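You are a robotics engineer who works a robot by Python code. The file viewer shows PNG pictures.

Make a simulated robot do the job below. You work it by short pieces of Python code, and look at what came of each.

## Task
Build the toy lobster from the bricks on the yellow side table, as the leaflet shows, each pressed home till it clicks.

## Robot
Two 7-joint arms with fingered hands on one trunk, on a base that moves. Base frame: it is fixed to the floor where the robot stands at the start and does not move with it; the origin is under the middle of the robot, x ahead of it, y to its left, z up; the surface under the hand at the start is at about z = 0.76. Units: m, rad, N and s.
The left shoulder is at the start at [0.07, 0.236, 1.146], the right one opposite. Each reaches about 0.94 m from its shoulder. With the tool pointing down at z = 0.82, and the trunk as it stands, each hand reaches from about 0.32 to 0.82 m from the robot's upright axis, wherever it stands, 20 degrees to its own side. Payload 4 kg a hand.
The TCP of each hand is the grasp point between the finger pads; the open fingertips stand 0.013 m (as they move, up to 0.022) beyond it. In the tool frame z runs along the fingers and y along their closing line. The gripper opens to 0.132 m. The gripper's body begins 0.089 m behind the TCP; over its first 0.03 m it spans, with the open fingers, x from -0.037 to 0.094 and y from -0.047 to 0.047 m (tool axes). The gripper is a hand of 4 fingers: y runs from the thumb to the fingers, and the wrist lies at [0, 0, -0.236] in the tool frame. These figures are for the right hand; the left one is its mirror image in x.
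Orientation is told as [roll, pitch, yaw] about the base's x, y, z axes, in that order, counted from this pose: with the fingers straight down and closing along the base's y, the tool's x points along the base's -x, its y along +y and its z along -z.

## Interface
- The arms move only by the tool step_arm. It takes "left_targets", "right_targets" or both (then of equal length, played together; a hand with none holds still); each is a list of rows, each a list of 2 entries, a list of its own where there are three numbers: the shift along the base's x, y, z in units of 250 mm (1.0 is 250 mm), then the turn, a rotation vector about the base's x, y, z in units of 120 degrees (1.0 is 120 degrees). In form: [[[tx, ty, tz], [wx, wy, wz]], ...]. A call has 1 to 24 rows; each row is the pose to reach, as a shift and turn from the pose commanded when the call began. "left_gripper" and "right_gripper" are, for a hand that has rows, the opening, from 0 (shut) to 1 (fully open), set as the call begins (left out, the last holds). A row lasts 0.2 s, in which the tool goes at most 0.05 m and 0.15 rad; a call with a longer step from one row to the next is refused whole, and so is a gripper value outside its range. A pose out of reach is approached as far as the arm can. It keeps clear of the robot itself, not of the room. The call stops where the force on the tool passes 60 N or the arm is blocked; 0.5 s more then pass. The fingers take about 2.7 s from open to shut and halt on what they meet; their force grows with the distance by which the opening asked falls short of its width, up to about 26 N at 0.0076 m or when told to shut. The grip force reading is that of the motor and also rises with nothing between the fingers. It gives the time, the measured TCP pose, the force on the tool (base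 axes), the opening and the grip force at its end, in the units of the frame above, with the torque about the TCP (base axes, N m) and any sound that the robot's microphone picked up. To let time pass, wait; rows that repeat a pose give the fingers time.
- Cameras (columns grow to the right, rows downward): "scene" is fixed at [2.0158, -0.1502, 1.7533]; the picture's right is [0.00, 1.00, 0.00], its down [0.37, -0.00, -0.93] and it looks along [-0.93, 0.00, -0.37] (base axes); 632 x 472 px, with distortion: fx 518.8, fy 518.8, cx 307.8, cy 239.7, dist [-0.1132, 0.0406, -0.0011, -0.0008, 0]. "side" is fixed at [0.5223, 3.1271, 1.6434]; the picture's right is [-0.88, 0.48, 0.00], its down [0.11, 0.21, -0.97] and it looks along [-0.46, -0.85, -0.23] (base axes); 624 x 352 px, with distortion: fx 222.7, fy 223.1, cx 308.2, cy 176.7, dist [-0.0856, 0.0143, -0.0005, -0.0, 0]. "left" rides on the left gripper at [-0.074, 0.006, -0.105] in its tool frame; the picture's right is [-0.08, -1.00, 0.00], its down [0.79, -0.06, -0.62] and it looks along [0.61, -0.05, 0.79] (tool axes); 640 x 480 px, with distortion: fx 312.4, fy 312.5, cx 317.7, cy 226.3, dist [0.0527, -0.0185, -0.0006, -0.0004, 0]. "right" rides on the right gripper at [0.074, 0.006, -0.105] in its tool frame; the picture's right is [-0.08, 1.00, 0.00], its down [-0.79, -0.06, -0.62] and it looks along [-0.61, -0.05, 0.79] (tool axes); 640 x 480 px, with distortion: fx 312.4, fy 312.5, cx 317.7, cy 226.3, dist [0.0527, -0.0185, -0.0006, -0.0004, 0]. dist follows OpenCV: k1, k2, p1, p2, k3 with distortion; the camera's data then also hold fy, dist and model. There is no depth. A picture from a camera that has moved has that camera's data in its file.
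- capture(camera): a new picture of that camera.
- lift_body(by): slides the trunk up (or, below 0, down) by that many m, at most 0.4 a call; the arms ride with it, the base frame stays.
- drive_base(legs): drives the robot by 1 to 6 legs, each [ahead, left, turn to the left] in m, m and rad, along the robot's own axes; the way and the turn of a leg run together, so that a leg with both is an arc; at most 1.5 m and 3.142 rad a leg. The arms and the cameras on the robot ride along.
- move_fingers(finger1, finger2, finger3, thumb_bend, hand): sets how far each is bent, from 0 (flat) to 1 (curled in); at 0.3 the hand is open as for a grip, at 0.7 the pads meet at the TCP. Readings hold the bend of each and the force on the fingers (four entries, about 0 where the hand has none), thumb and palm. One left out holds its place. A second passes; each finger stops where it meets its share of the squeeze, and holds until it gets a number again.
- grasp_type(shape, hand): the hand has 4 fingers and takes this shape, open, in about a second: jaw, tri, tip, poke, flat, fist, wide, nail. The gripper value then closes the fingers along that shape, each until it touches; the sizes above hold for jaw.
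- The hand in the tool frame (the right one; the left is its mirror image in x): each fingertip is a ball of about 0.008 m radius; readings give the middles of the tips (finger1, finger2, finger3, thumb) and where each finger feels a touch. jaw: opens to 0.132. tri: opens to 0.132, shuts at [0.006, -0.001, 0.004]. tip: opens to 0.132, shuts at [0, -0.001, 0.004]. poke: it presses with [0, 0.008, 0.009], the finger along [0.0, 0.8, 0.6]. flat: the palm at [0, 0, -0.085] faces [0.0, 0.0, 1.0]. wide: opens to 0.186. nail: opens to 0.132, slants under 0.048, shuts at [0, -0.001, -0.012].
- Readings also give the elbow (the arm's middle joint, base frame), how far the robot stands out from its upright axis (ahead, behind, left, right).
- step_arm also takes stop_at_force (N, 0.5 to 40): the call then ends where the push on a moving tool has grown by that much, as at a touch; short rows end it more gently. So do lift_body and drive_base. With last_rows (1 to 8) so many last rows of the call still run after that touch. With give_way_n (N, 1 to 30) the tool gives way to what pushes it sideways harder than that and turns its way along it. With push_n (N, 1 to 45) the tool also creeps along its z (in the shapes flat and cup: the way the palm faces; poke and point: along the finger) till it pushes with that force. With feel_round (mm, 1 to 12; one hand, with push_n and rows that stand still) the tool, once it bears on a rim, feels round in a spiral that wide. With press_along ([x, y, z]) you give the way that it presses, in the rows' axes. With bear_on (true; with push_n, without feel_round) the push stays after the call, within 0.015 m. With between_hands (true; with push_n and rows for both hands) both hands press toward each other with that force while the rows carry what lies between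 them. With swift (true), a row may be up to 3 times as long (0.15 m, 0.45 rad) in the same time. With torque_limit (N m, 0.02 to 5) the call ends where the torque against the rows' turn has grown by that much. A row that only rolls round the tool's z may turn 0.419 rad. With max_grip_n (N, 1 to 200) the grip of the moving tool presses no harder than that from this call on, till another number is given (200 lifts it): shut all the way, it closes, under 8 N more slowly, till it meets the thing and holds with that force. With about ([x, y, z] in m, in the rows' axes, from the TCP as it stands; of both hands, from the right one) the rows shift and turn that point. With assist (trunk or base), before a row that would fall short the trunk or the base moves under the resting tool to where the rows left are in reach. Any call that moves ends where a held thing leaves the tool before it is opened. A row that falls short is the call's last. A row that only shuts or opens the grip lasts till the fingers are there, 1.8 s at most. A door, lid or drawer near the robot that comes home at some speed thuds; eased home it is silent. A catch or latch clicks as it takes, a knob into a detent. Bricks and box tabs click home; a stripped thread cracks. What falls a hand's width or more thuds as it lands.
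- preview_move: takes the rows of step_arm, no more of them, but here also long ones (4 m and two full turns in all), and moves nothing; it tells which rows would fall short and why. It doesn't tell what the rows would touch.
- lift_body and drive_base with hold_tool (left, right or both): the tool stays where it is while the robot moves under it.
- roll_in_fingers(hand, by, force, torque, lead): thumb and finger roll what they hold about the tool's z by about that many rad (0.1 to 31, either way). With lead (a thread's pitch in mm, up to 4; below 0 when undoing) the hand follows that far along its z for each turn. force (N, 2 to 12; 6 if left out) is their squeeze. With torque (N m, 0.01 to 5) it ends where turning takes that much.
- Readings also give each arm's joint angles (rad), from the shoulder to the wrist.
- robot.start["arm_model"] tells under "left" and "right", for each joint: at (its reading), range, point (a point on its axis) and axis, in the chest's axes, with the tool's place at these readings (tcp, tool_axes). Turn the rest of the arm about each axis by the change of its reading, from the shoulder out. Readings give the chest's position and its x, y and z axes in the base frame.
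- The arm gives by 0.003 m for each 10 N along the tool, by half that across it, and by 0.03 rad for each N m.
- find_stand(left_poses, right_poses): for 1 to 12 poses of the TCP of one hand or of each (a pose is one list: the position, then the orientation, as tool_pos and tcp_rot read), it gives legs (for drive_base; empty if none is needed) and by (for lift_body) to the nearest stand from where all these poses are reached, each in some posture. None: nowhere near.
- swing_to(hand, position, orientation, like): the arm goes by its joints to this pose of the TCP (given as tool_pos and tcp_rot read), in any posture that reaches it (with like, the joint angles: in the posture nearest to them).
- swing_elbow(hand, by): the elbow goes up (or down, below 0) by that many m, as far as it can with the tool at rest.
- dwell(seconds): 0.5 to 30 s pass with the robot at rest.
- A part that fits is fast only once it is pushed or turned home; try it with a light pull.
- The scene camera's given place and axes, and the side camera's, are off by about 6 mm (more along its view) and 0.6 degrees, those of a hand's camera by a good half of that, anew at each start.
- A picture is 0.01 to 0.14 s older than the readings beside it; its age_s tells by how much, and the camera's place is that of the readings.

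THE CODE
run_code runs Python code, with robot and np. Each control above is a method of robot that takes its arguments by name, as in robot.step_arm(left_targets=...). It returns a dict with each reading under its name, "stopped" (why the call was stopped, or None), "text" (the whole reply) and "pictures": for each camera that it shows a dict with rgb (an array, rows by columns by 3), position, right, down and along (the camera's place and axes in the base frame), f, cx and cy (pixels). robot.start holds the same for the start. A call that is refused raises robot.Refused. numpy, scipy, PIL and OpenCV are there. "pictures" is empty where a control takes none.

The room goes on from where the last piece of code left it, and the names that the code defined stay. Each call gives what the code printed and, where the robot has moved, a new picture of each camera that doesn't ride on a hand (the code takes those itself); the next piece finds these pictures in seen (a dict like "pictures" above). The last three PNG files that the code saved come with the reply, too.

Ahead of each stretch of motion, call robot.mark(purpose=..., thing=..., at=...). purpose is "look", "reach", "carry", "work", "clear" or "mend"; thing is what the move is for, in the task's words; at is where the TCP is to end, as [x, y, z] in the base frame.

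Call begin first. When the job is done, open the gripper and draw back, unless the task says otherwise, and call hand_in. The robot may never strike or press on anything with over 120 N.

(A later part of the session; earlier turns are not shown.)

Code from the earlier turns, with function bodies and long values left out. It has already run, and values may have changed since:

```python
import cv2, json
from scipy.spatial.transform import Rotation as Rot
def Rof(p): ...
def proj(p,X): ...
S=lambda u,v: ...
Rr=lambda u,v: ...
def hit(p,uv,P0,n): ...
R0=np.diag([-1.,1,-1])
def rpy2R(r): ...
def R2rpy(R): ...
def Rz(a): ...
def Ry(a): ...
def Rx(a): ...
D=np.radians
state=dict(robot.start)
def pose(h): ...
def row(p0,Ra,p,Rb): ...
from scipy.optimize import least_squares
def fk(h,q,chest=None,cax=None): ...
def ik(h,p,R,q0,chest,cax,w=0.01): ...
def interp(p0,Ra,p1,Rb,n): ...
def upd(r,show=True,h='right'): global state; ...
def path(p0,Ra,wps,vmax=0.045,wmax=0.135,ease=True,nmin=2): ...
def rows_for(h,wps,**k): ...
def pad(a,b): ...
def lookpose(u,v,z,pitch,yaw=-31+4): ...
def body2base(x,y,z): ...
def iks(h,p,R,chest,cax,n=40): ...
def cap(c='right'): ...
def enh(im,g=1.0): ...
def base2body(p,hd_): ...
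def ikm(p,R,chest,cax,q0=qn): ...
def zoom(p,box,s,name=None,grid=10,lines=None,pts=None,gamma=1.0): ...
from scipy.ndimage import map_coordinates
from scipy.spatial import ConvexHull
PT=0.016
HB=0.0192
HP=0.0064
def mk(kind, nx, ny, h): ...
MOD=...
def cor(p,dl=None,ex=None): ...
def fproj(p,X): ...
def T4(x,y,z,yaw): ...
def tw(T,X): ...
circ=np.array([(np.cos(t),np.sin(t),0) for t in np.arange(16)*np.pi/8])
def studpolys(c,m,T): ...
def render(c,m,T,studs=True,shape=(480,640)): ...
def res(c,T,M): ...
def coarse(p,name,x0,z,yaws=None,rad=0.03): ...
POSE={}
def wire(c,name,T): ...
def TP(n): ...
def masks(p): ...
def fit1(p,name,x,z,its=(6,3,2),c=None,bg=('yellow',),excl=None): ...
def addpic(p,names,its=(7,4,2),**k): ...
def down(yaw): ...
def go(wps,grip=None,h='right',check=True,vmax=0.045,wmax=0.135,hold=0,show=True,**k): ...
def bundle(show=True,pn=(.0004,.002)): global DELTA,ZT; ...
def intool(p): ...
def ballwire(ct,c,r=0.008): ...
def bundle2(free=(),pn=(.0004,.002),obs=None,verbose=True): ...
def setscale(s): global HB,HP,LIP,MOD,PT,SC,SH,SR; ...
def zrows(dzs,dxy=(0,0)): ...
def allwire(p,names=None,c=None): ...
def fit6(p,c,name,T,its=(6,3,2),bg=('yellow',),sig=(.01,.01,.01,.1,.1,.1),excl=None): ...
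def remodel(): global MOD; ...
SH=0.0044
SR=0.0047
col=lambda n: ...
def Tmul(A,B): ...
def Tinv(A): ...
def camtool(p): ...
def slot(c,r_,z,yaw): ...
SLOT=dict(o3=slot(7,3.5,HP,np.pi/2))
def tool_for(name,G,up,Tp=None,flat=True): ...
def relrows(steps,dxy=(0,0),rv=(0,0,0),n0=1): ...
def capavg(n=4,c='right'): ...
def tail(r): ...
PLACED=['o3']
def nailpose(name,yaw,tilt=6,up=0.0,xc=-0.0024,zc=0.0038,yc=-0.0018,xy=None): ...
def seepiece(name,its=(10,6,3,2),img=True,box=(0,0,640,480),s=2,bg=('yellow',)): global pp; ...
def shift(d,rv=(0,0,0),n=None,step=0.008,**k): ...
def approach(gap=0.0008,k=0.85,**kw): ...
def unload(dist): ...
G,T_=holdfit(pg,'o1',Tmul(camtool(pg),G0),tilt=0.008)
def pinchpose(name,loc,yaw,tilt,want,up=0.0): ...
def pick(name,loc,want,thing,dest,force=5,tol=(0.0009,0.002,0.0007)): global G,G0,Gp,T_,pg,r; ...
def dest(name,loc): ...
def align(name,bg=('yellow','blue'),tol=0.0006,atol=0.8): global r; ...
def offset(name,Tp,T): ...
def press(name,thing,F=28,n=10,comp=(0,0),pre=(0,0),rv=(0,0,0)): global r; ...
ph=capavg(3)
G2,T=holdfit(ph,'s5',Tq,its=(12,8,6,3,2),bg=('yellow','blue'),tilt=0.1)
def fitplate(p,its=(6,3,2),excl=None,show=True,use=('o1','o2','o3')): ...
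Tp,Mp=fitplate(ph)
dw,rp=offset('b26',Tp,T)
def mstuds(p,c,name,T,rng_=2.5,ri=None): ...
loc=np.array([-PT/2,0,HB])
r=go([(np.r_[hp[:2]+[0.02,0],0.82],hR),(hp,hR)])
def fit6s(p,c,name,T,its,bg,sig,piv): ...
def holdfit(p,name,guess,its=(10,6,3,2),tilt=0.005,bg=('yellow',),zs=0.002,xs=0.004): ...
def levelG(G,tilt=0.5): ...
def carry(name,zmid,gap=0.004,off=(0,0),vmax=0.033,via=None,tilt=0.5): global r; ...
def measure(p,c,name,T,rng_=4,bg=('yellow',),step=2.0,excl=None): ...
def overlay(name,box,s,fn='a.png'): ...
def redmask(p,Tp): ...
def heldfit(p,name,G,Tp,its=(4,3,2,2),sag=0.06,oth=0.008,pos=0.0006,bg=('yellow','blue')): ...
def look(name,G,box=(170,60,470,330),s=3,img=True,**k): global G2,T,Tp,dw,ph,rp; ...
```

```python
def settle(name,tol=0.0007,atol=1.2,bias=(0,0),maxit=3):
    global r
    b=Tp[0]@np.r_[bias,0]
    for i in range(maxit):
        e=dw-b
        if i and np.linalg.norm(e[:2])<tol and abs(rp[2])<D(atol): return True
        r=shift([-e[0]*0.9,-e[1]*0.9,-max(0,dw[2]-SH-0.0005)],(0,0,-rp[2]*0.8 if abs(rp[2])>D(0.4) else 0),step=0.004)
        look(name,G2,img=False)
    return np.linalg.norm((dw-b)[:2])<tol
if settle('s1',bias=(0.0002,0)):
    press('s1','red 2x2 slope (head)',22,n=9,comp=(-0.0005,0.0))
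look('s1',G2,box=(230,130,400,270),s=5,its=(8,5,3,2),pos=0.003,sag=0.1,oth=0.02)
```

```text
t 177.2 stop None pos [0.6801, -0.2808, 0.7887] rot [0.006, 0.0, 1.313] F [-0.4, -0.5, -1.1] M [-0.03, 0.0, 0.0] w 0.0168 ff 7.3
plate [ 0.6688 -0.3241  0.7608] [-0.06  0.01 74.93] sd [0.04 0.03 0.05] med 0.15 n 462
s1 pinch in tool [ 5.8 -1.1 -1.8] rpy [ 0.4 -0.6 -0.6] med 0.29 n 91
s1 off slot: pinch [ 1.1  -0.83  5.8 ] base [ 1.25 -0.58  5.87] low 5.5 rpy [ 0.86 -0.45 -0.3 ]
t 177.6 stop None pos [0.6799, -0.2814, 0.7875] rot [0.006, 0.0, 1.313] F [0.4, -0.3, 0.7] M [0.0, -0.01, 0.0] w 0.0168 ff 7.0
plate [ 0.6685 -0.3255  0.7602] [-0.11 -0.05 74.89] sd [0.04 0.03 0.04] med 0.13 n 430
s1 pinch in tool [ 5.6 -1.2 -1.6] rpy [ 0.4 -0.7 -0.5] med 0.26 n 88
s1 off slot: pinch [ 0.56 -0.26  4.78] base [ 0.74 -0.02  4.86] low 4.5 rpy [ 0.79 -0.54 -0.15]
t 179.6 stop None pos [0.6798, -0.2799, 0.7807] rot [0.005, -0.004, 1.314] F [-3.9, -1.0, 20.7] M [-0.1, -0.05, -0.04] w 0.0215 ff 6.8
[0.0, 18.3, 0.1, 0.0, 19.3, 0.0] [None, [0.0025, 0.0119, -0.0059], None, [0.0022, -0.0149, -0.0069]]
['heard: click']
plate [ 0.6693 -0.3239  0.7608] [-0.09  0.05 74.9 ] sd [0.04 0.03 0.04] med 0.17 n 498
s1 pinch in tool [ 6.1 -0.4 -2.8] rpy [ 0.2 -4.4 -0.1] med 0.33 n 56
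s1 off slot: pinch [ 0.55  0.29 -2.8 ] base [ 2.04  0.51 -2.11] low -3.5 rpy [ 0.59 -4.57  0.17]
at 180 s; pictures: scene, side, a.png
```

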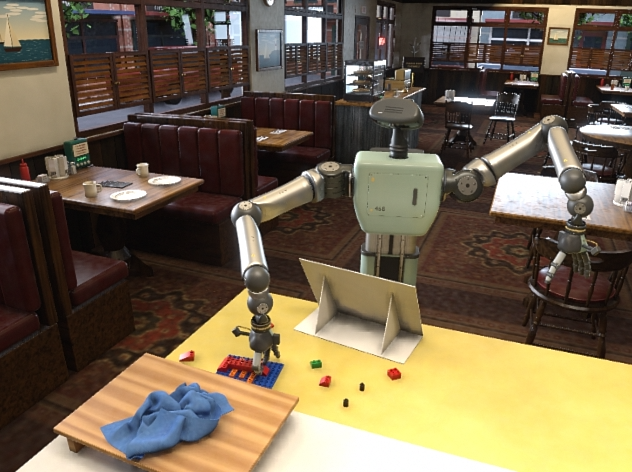

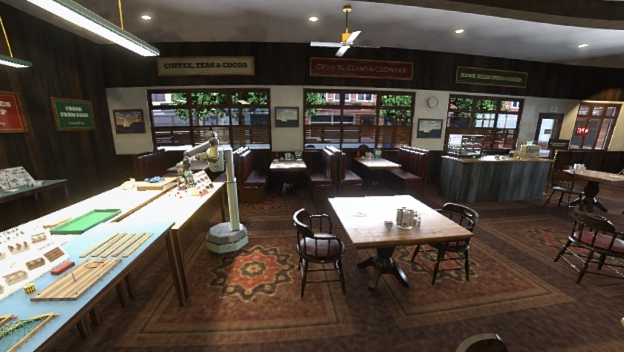

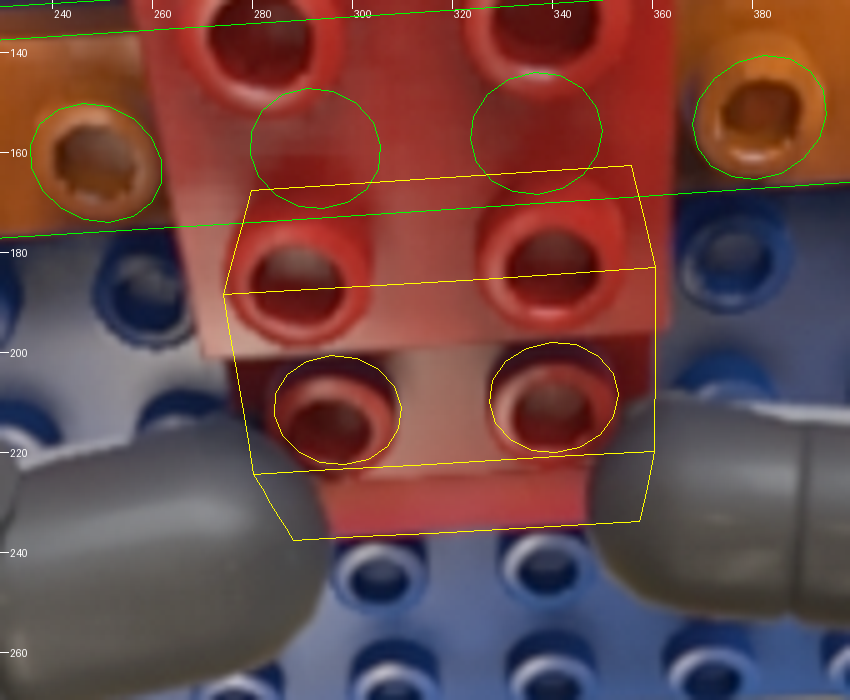

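```python
def check(name,p=None,Tp_=None):
    p=p or ph; Tp_=Tp_ or Tp; keep=list(PLACED); 
    if name in PLACED: PLACED.remove(name)
    Gs=Tmul(Tinv(camtool(p)),Tmul(Tp_,SLOT[name])); G_,T_=heldfit(p,name,Gs,Tp_,its=(3,2,2),pos=0.0015,sag=0.03,oth=0.02); offset(name,Tp_,T_); PLACED[:]=keep
check('s1'); PLACED.append('s1'); overlay(None,(230,130,400,270),4,'b.png')
POSE['plate']=np.array([0.6689,-0.3255,D(74.85)])
def release(thing,F,opening=0.030,up=0.035):
    global r
    P,R=pose('right'); robot.mark(purpose='clear',thing=thing,at=(P+[0,0,up+0.004]).tolist())
    r=unload(F*0.00055)
    r=upd(robot.step_arm(right_targets=zrows([0.0,0.005,up/2,up]),right_gripper=opening/0.132))
release('red 2x2 slope (head)',21,up=0.04)
yw=POSE['s2'][2]
loc=np.array([-PT,0,HB]); want=np.array([0.0055,-0.0015,-0.0021])
hp,hR=pinchpose('s2',loc,yw,-2.5,want,0.020); print(hp,np.degrees(yw))
robot.mark(purpose='reach',thing='red 3x2 slope (claw)',at=(hp-[0,0,0.020]).tolist())
r=go([(np.r_[hp[:2]+[0.02,-0.01],0.822],hR),(hp,hR)]); print(r['right_joint angles'])
Gp,T_=seepiece('s2'); print(tw(Gp,loc))
```

```text
s1 pinch in tool [ 6.9 -0.7 -5.9] rpy [-0.3 -1.3  0. ] med 0.19 n 66
s1 off slot: pinch [-0.27 -0.1   0.29] base [ 0.19 -0.02  0.49] low 0.1 rpy [ 0.12 -1.38  0.3 ]
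t 181.3 stop None pos [0.6785, -0.2817, 0.7819] rot [0.014, -0.002, 1.313] F [-0.7, 0.8, -0.5] M [0.01, 0.04, -0.01] w 0.0172 ff 3.3
t 184.4 stop None pos [0.6776, -0.2801, 0.8212] rot [0.013, -0.005, 1.312] F [1.2, 0.5, -1.9] M [0.06, 0.0, 0.02] w 0.0309 ff 0.0
[ 0.3845 -0.2963  0.7965] 50.40201183540742
t 186.4 stop None pos [0.3866, -0.2959, 0.7983] rot [-0.045, 0.0, 0.887] F [1.0, 0.4, 2.7] M [0.01, 0.02, 0.0] w 0.0309 ff 0.1
[1.028, 1.702, -1.705, 2.244, -0.946, -0.382, -0.6]
Traceback (most recent call last):
  File "code82", line 19, in <module>
    Gp,T_=seepiece('s2'); print(tw(Gp,loc))
          ~~~~~~~~^^^^^^
  File "code51", line 18, in seepiece
    Gp,T_=holdfit(pp,name,T4(xo[0],xo[1],ZT,xo[2]),its=(3,2),tilt=0.003,zs=0.001,bg=bg)
                             ~~^^^
TypeError: 'NoneType' object is not subscriptable
at 186 s; pictures: scene, side, b.png
```

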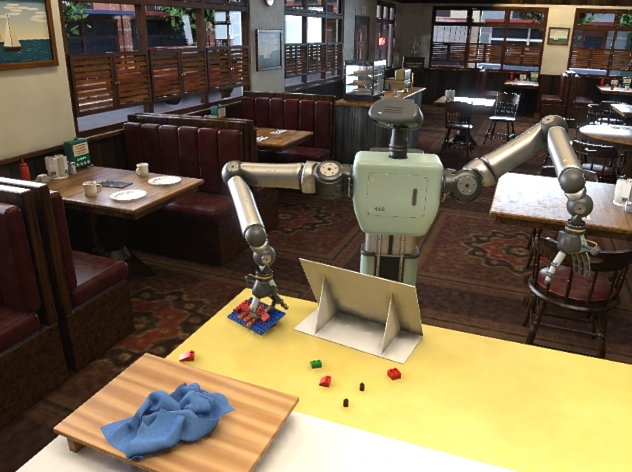

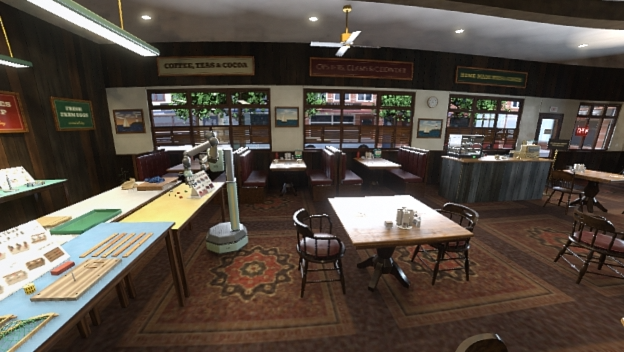

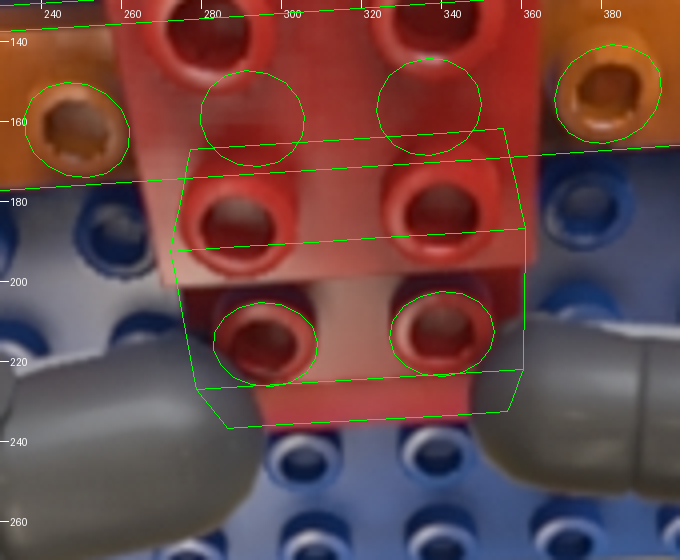

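```python
print(r['right_finger forces'],r.get('right_touch'),r['right_fingertips'],r['right_bend']); tail(r)
pp=capavg(3); zoom(pp,(0,0,640,480),2,'a.png',grid=40,gamma=0.8)
sc=capavg(3,'scene'); zoom(sc,(200,270,330,370),9,'b.png',grid=0)
```

```text
[0.0, 0.8, 0.0, 0.1, 2.8, 0.0] [None, [-0.0004, 0.0469, -0.0105], None, [-0.0018, -0.0182, -0.0053]] [[0.0231, 0.101, -0.0106], [-0.0005, 0.0231, -0.0112], [-0.0234, 0.0961, -0.0072], [0.0002, -0.0245, -0.0135]] [0.02, 0.66, 0.06, 0.47]
[]
at 186 s; pictures: a.png, b.png
```

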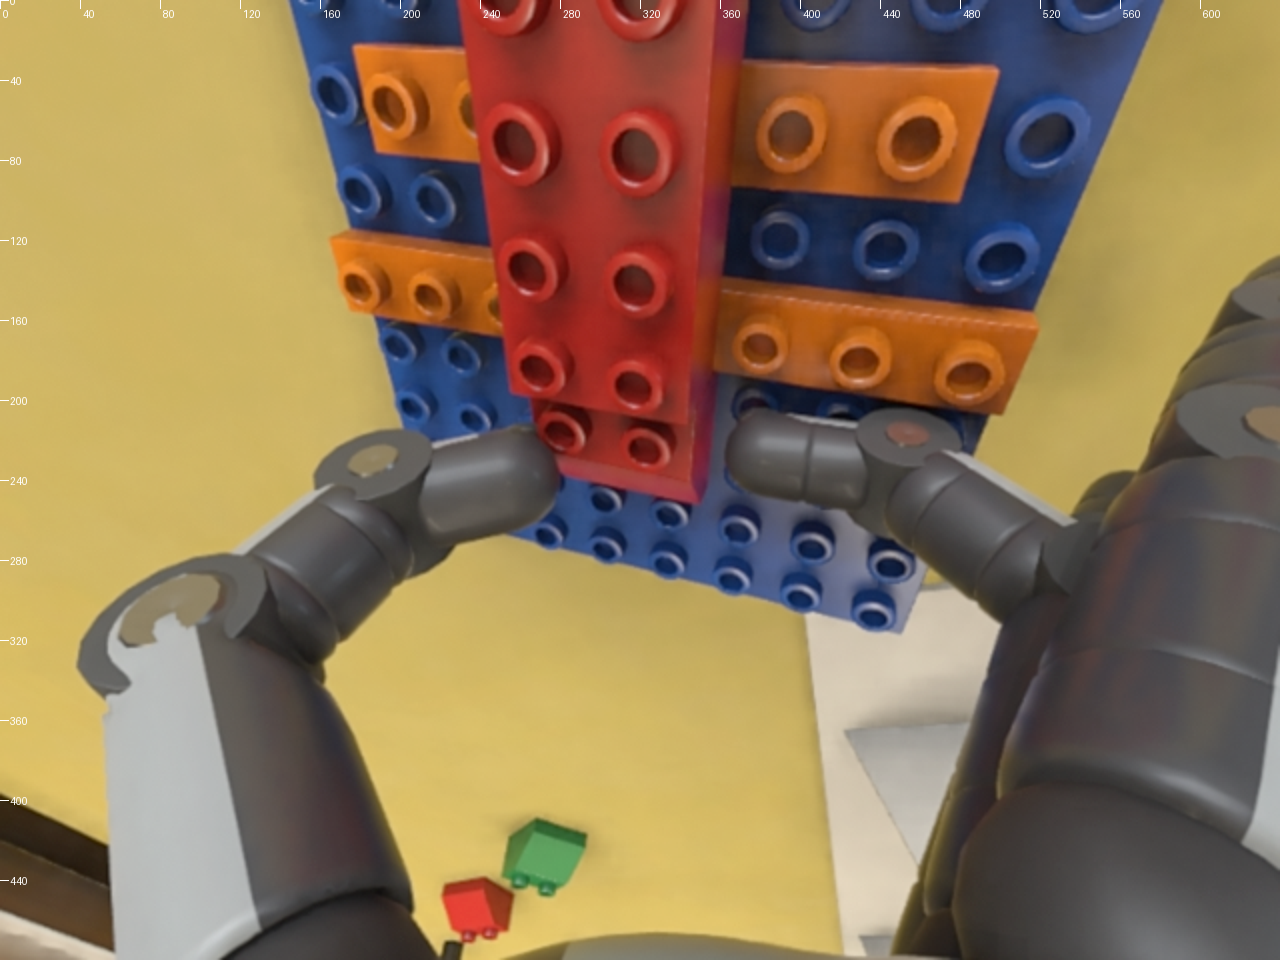

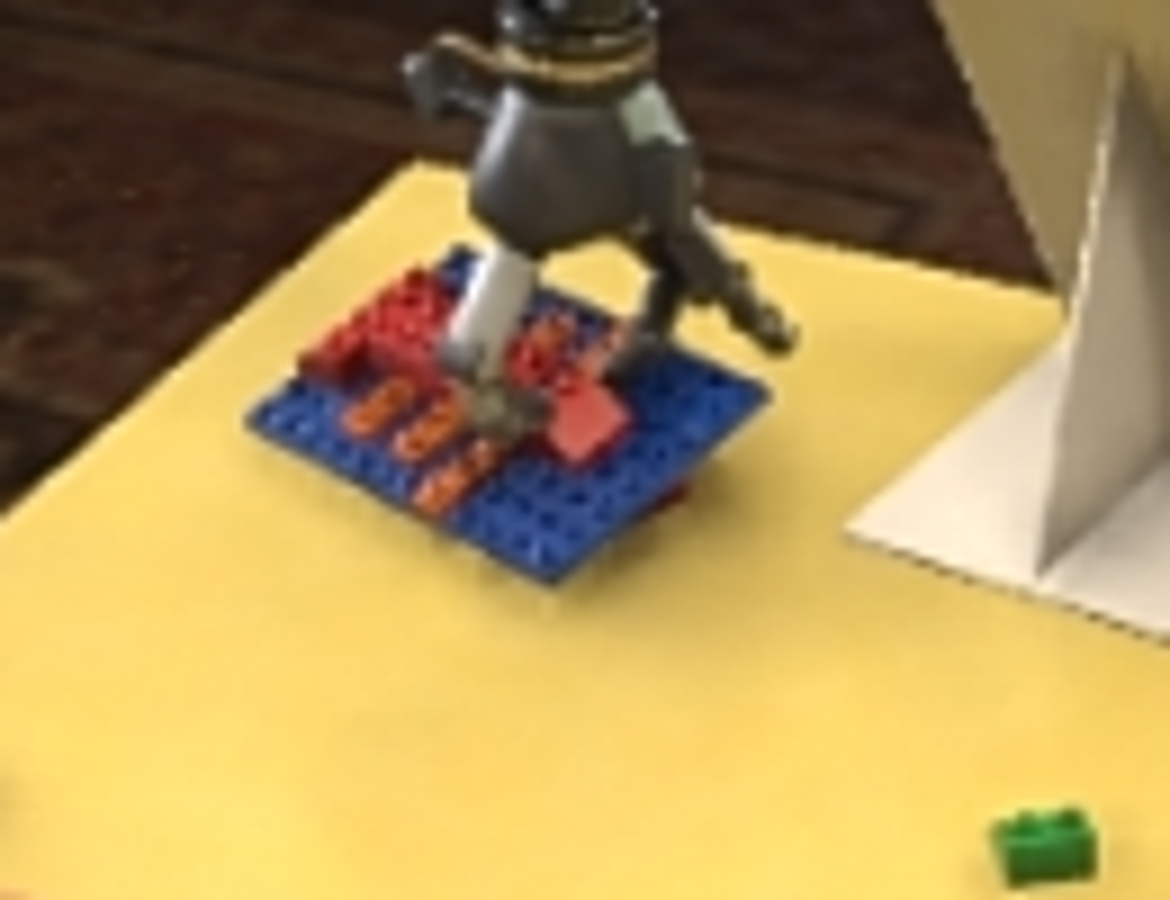

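```python
import inspect
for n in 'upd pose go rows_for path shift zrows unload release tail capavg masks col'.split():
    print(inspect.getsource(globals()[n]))
pp=capavg(4); sc=robot.capture(camera='scene')
print(type(sc), list(sc.keys())[:20])
zoom(pp,(0,0,640,480),2,'a.png',grid=40,gamma=0.8)
```

```text
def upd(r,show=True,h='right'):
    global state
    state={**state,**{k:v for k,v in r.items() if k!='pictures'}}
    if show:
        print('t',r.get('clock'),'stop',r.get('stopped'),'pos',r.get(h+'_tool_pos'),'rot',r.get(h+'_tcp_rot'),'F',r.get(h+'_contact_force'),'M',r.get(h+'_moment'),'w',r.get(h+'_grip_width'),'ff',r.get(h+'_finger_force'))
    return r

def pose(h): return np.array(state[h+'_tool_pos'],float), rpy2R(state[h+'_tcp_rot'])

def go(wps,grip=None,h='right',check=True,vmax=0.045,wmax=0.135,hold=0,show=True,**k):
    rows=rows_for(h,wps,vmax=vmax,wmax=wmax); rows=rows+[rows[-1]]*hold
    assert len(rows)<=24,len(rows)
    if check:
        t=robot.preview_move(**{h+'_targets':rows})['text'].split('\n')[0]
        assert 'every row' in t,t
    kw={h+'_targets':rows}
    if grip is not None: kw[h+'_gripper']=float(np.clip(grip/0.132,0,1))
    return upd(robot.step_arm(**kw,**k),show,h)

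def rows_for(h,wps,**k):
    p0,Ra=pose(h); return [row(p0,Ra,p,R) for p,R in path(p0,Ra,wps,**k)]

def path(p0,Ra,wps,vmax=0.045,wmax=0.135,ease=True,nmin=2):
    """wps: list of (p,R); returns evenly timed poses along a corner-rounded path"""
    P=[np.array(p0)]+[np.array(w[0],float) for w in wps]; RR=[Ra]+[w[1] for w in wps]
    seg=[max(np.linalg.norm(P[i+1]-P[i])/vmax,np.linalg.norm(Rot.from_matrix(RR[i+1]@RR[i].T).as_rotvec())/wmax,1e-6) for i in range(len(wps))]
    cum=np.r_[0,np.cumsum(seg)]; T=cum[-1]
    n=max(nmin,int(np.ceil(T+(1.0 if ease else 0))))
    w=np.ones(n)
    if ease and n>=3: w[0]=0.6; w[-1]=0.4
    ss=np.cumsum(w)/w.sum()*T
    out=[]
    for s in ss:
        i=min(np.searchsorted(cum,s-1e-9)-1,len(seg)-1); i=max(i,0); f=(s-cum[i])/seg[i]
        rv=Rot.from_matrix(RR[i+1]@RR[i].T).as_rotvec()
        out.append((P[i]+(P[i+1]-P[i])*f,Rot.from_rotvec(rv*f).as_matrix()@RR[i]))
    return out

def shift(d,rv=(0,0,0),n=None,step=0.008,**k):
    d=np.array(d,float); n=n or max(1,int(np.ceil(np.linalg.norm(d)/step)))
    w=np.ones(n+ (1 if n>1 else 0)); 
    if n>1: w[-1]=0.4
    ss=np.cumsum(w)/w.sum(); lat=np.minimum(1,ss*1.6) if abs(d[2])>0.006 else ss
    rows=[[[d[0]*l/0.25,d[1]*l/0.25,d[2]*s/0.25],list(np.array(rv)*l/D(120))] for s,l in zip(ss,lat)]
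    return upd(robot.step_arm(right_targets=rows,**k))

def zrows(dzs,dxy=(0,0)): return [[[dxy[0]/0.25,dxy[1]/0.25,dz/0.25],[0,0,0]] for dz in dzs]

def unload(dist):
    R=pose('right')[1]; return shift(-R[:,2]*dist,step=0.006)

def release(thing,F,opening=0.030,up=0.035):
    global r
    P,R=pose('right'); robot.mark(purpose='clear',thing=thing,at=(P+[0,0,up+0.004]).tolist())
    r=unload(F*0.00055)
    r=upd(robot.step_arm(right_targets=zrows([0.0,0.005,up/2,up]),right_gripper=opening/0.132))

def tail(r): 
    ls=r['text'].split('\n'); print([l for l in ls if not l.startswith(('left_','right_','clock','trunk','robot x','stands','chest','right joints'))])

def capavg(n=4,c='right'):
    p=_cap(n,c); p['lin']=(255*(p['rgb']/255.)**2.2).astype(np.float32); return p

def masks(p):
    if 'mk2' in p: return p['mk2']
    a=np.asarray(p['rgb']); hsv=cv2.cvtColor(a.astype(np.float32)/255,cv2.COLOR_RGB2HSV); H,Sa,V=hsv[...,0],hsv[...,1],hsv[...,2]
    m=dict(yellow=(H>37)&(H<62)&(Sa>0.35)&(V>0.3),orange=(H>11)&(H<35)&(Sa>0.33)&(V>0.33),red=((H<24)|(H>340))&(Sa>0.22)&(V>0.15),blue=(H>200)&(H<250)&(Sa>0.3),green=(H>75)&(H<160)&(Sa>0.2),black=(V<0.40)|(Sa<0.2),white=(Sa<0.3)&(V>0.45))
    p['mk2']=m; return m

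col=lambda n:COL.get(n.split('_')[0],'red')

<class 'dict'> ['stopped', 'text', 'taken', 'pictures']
at 186 s; pictures: a.png
```

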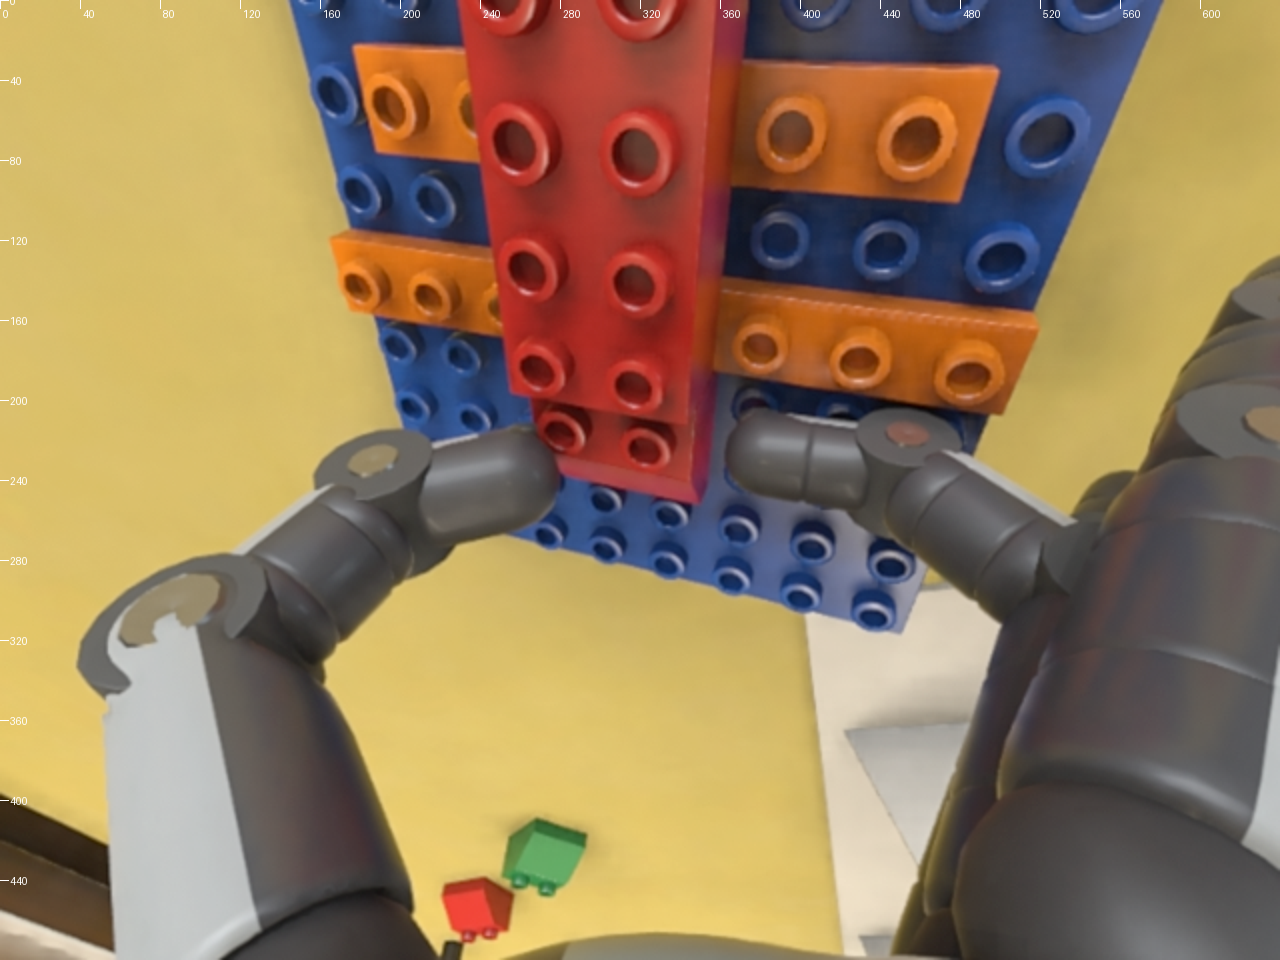

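```python
def A(c_,r_,z): return np.array([(c_-5.5)*PT,(r_-3.5)*PT,z])
zb=HP+SH; zo=2*HP+SH; zt=2*HP+HB+SH; zh=HP+HB+SH
pts=[(A(7,3,zt),540,370),(A(7,4,zt),634,387),(A(6,3,zt),531,269),(A(6,4,zt),638,285),(A(5,3,zt),521,143),(A(5,4,zt),640,152),
(A(8,3,zh),563,430),(A(8,4,zh),649,447),(A(5,1,zo),392,103),(A(5,5,zo),792,133),(A(5,6,zo),917,138),(A(7,0,zo),360,285),(A(7,1,zo),432,294),(A(7,5,zo),760,346),(A(7,6,zo),860,359),(A(7,7,zo),969,373),
(A(5,0,zb),334,92),(A(5,7,zb),1048,136),(A(6,0,zb),362,189),(A(6,1,zb),435,197),(A(6,5,zb),780,238),(A(6,6,zb),885,248),(A(6,7,zb),1001,258),(A(11,7,zb),874,610),(A(11,6,zb),801,594),(A(11,5,zb),733,578)]
X=np.array([p[0] for p in pts]); U=(np.array([p[1:] for p in pts])+0.5)/2-0.5
c=cor(pp)
def mkT(v): return (Rot.from_euler('xyz',v[3:]).as_matrix(),v[:3])
s=least_squares(lambda v:(fproj(c,tw(mkT(v),X))-U).ravel(),[0.36,-0.32,0.775,0.25,0,0.85],x_scale=[.001]*3+[.01]*3,loss='soft_l1')
Ta=mkT(s.x); print(s.x[:3].round(4),np.degrees(s.x[3:]).round(2),np.abs(s.fun).max(),np.abs(s.fun).mean())
print('corners',tw(Ta,MOD['plate']['V'][::2]).round(4))
P,R=pose('right'); print('tcp in plate',tw(Tinv(Ta),P).round(4))
print(state['right_fingertips'])
for t in state['right_fingertips']:
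    print(tw(Tinv(Ta),P+R@np.array(t)).round(4),(P+R@np.array(t)).round(4))
print('s2 verts in plate',tw(Tinv(Ta),tw(TP('s2'),MOD['s2']['V'])).round(4))
print('s2 studs in plate',tw(Tinv(Ta),tw(TP('s2'),MOD['s2']['St']+[0,0,SH])).round(4))
def asswire(c,Ta,names=None):
    L=[]
    for n in (names or ['plate']+PLACED):
        Tn=Ta if n=='plate' else Tmul(Ta,SLOT[n]); Xc=(tw(Tn,MOD[n]['V'])-c['position'])@Rof(c).T
        if Xc[:,2].min()>0.02 and np.abs(Xc[:,:2]/Xc[:,2:]).max()<2.2: L+=wire(c,n,Tn)
    return L
zoom(pp,(0,0,640,480),2,'a.png',grid=40,gamma=0.8,lines=asswire(c,Ta))
sc=capavg(4,'scene'); sd_=capavg(4,'side')
u=proj(sc,Ta[1]); print(u)
zoom(sc,(u[0]-70,u[1]-50,u[0]+70,u[1]+40),8,'b.png',grid=20)
u=proj(sd_,Ta[1]); print(u)
pl=capavg(3,'left'); zoom(pl,(0,0,640,480),2,'c.png',grid=40)
```

```text
[ 0.3526 -0.3281  0.7817] [15.46 -1.82 46.11] 1.3727436593667335 0.5168966373847383
corners [[ 0.3311 -0.4383  0.7619]
 [ 0.2425 -0.3546  0.7956]
 [ 0.4627 -0.3016  0.7679]
 [ 0.3741 -0.2178  0.8016]]
tcp in plate [0.0473 0.0019 0.0151]
[[0.0231, 0.101, -0.0106], [-0.0005, 0.0231, -0.0112], [-0.0234, 0.0961, -0.0072], [0.0002, -0.0245, -0.0135]]
[ 0.0161  0.0993 -0.0046] [ 0.2934 -0.2498  0.8043]
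[0.0461 0.0273 0.0186] [ 0.3686 -0.2806  0.8084]
[ 0.0627  0.0969 -0.0087] [ 0.3267 -0.2169  0.8012]
[ 0.0495 -0.0172  0.0354] [ 0.405  -0.3111  0.8129]
s2 verts in plate [[ 0.0323 -0.0245 -0.0172]
 [ 0.0795 -0.0215 -0.0196]
 [ 0.0797 -0.0199 -0.0135]
 [ 0.0486 -0.0185  0.0003]
 [ 0.0329 -0.0195  0.0011]
 [ 0.03    0.0057 -0.0255]
 [ 0.0771  0.0087 -0.0279]
 [ 0.0773  0.0104 -0.0218]
 [ 0.0462  0.0118 -0.008 ]
 [ 0.0306  0.0108 -0.0072]]
s2 studs in plate [[ 0.0403 -0.0103  0.0029]
 [ 0.0391  0.0049 -0.0013]]
[258.4794 320.4632]
[206.4724 184.0212]
at 186 s; pictures: a.png, b.png, c.png
```

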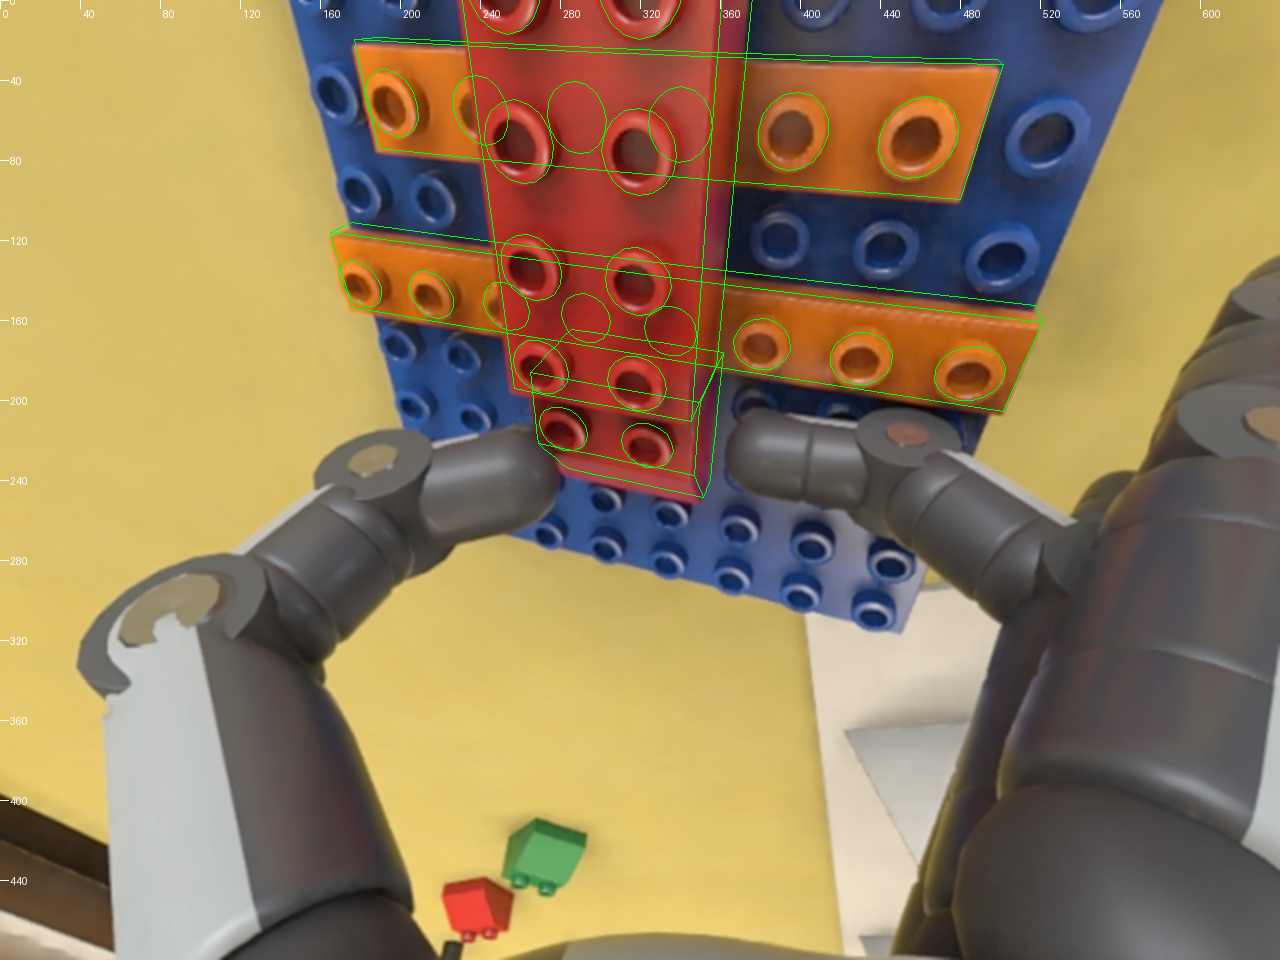

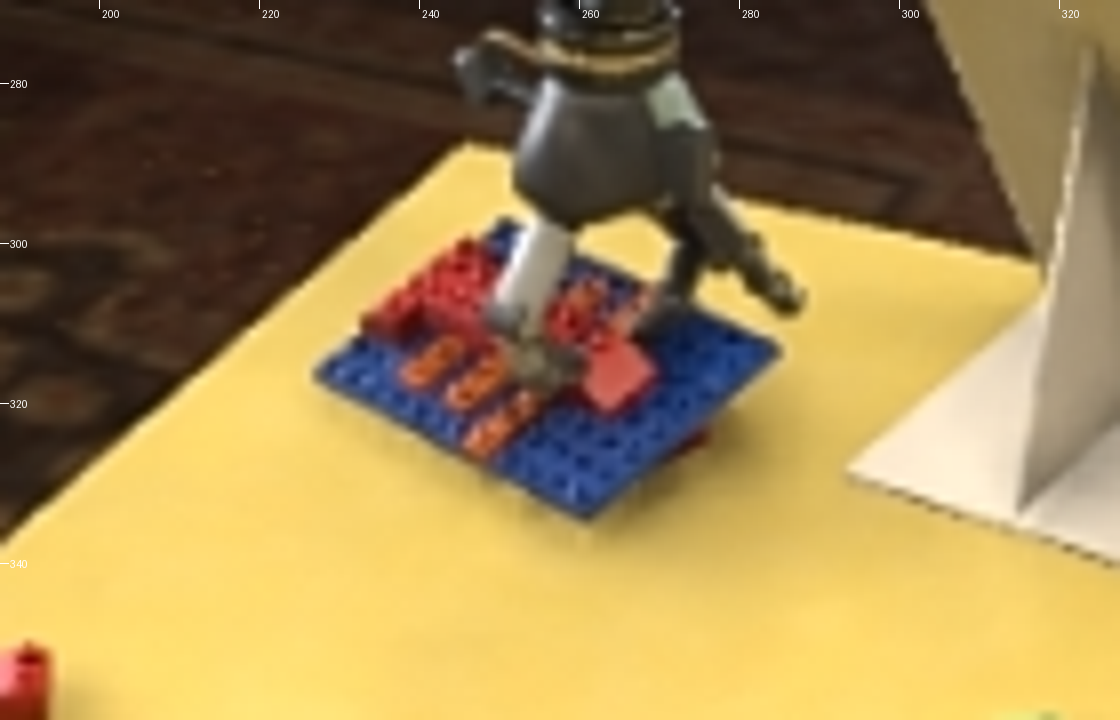

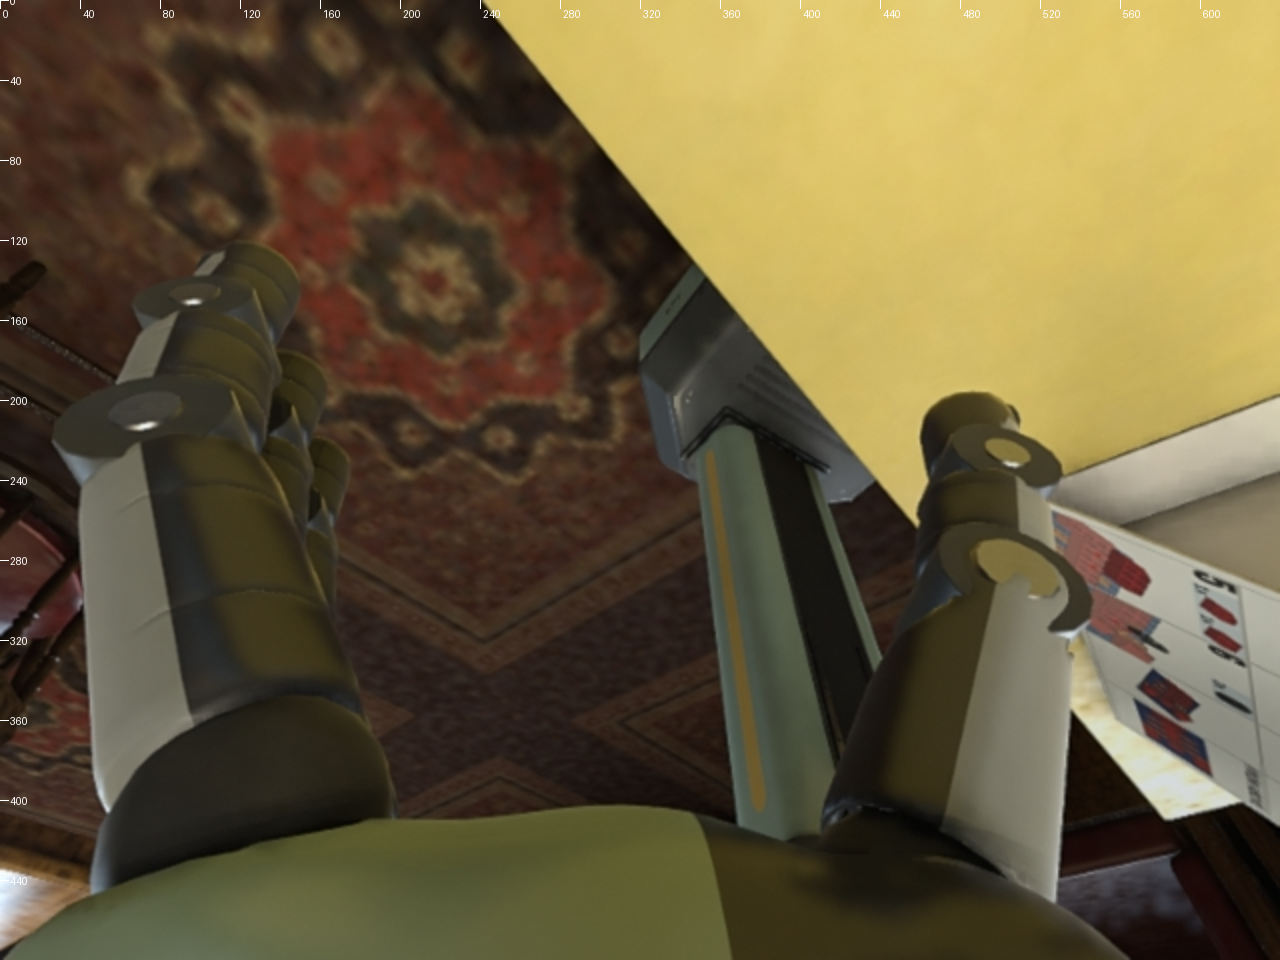

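```python
P,R=pose('right'); bdir=np.array([-np.sin(D(47)),np.cos(D(47)),0])
robot.mark(purpose='mend',thing='lobster on its baseplate',at=(P+bdir*0.005+[0,0,0.025]).round(4).tolist())
rows=[[list((bdir*b+[0,0,z])/0.25),[0,0,0]] for b,z in[(0.0005,0.0012),(0.0012,0.0025),(0.002,0.004),(0.003,0.0055),(0.004,0.0075),(0.005,0.011),(0.005,0.018),(0.005,0.025)]]
r=upd(robot.step_arm(right_targets=rows)); print(r['right_finger forces'],r.get('right_touch'),r['right_fingertips']); tail(r)
pp=capavg(3); zoom(pp,(0,0,640,480),2,'a.png',grid=40,gamma=0.8)
sc=capavg(3,'scene'); zoom(sc,(188,270,328,360),8,'b.png',grid=20)
```

```text
t 188.6 stop None pos [0.3816, -0.2939, 0.8214] rot [-0.043, 0.001, 0.887] F [-0.2, -0.1, 0.5] M [0.01, 0.0, 0.0] w 0.0304 ff 0.0
[0.0, 0.1, 0.0, 0.0, 0.0, 0.0] None [[0.0231, 0.101, -0.0106], [-0.0005, 0.0231, -0.0112], [-0.0234, 0.0961, -0.0072], [-0.0006, -0.0244, -0.0123]]
[]
at 189 s; pictures: scene, side, a.png, b.png
```

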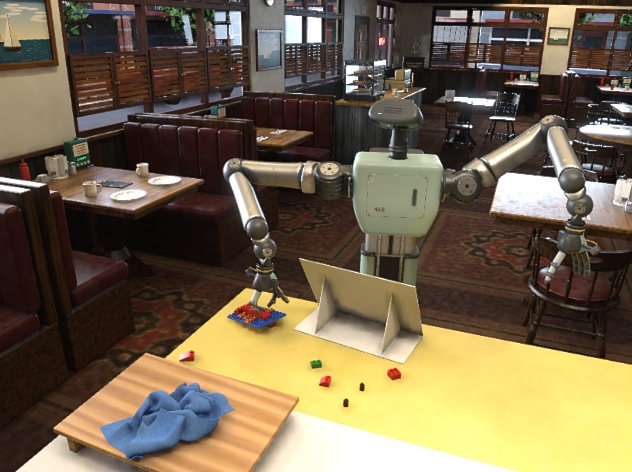

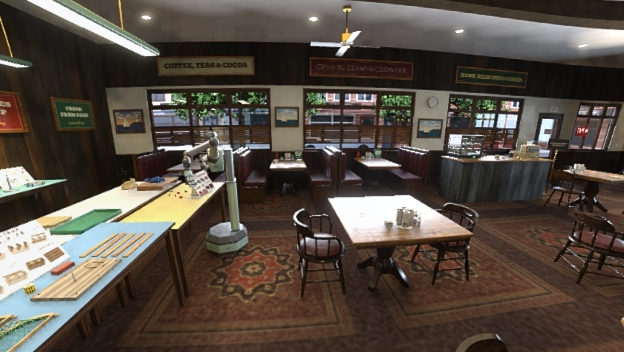

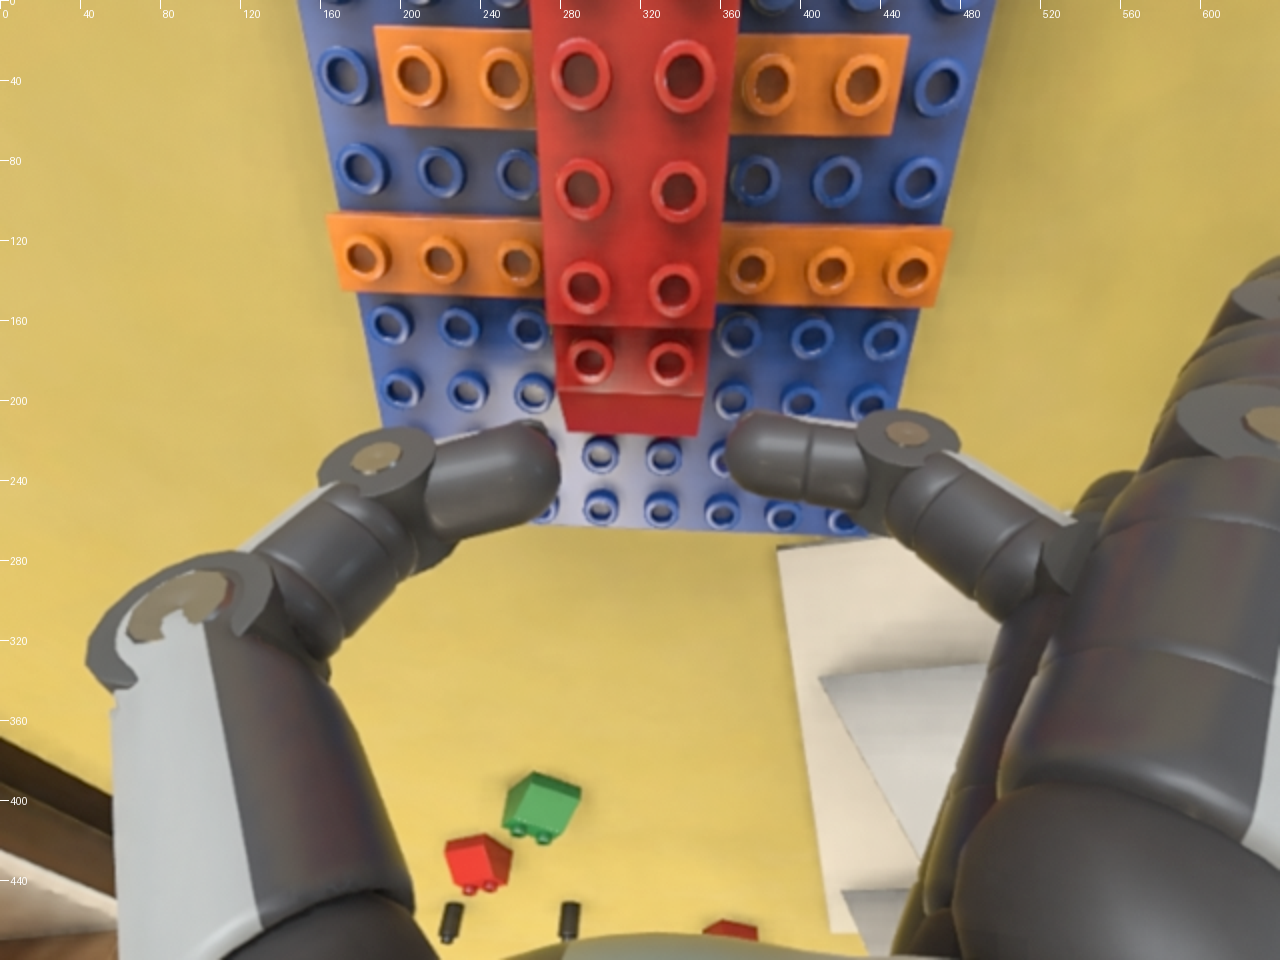

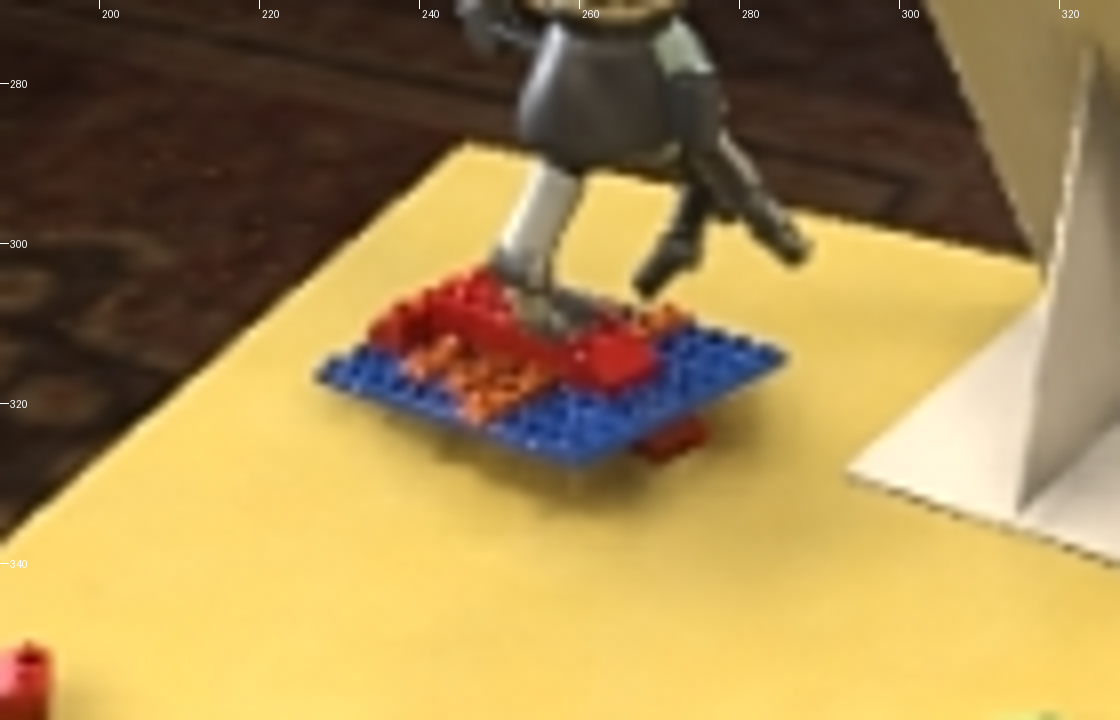

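```python
pts=[(A(7,3,zt),585,287),(A(7,4,zt),675,290),(A(6,3,zt),583,188),(A(6,4,zt),679,191),(A(5,3,zt),580,74),(A(5,4,zt),685,76),
(A(8,3,zh),591,360),(A(8,4,zh),671,363),(A(5,1,zo),416,75),(A(5,5,zo),771,82),(A(5,6,zo),861,85),(A(7,0,zo),364,258),(A(7,1,zo),441,261),(A(7,5,zo),751,270),(A(7,6,zo),831,272),(A(7,7,zo),911,275),
(A(5,0,zb),343,74),(A(5,7,zb),939,86),(A(6,0,zb),361,168),(A(6,1,zb),440,171),(A(6,6,zb),837,181),(A(6,7,zb),917,183),(A(11,3,zb),600,508),(A(11,4,zb),661,510),(A(11,5,zb),722,513),(A(9,0,zb),401,387),(A(8,7,zb),885,340)]
def pnp(p,pts,x0,s_=2):
    X=np.array([q[0] for q in pts]); U=(np.array([q[1:] for q in pts])+0.5)/s_-0.5; c=cor(p)
    s=least_squares(lambda v:(fproj(c,tw(mkT(v),X))-U).ravel(),x0,x_scale=[.001]*3+[.01]*3,loss='soft_l1')
    print(s.x[:3].round(4),np.degrees(s.x[3:]).round(2),np.abs(s.fun).max().round(2),np.abs(s.fun).mean().round(2)); return mkT(s.x)
Ta=pnp(pp,pts,[0.36,-0.32,0.775,0,-0.15,0.85])
def fitass(p,Ta,its=(3,2,2),sig=(.005,.005,.005,.05,.05,.05),show=True):
    """free pose of the whole assembly from outlines and stud holes"""
    c=cor(p); R00,t00=Ta; v=np.zeros(6); mk_=lambda v:(Rot.from_rotvec(v[3:]).as_matrix()@R00,t00+v[:3])
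    for r_ in its:
        T=mk_(v); Ms=[measure(p,c,'plate',T,r_,('yellow',))]
        for n in PLACED:
            Tn=Tmul(T,SLOT[n]); ms=[]
            if col(n)=='orange': ms.append(measure(p,c,n,Tn,r_,('blue','yellow')))
            if n in('b26','o3','o2','o1'):
                Sc=(tw(Tn,MOD[n]['St'])-c['position'])@Rof(c).T
                if Sc[:,2].min()>0.02: ms.append(mstuds(p,c,n,Tn,min(r_,3)))
            Ms+=[(tw(SLOT[n],m[0]),m[1],m[2]) for m in ms if m is not None]
        Ms=[m for m in Ms if m is not None]; M=tuple(np.concatenate([m[k] for m in Ms]) for k in range(3)); sc_=0.25 if r_<=3 else 2
        def f(v):
            e=res(c,mk_(v),M); e=np.sign(e)*np.sqrt(sc_*np.log1p(e*e/sc_))
            return np.r_[e/0.3*min(1,np.sqrt(80/len(e))),v/np.array(sig)]
        v=least_squares(f,v,x_scale=[.001]*3+[.01]*3).x
    T=mk_(v); e=res(c,T,M)
    if show: print('assembly',T[1].round(4),np.degrees(Rot.from_matrix(T[0]).as_euler('xyz')).round(2),'med %.2f n %d'%(np.median(abs(e)),len(e)))
    return T
Ta=fitass(pp,Ta)
print('corners',tw(Ta,MOD['plate']['V'][::2]).round(4))
P,R=pose('right'); print('tcp in plate',tw(Tinv(Ta),P).round(4))
print('s2 studs in plate',tw(Tinv(Ta),tw(TP('s2'),MOD['s2']['St']+[0,0,SH])).round(4))
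zoom(pp,(0,0,640,480),2,'a.png',grid=40,gamma=0.8,lines=asswire(cor(pp),Ta)+allwire(pp,['green','s4','k1','k2','r22']))
```

```text
[ 0.3545 -0.3276  0.7777] [ -0.12 -10.54  45.75] 1.48 0.34
assembly [ 0.3546 -0.3276  0.7784] [ -0.07 -10.82  45.79] med 0.19 n 845
corners [[ 0.3349 -0.4386  0.7607]
 [ 0.2443 -0.3504  0.7605]
 [ 0.465  -0.3049  0.7963]
 [ 0.3743 -0.2167  0.7962]]
tcp in plate [0.0503 0.0042 0.0342]
s2 studs in plate [[ 0.0388 -0.0093 -0.0027]
 [ 0.0375  0.0065 -0.0024]]
at 189 s; pictures: a.png
```

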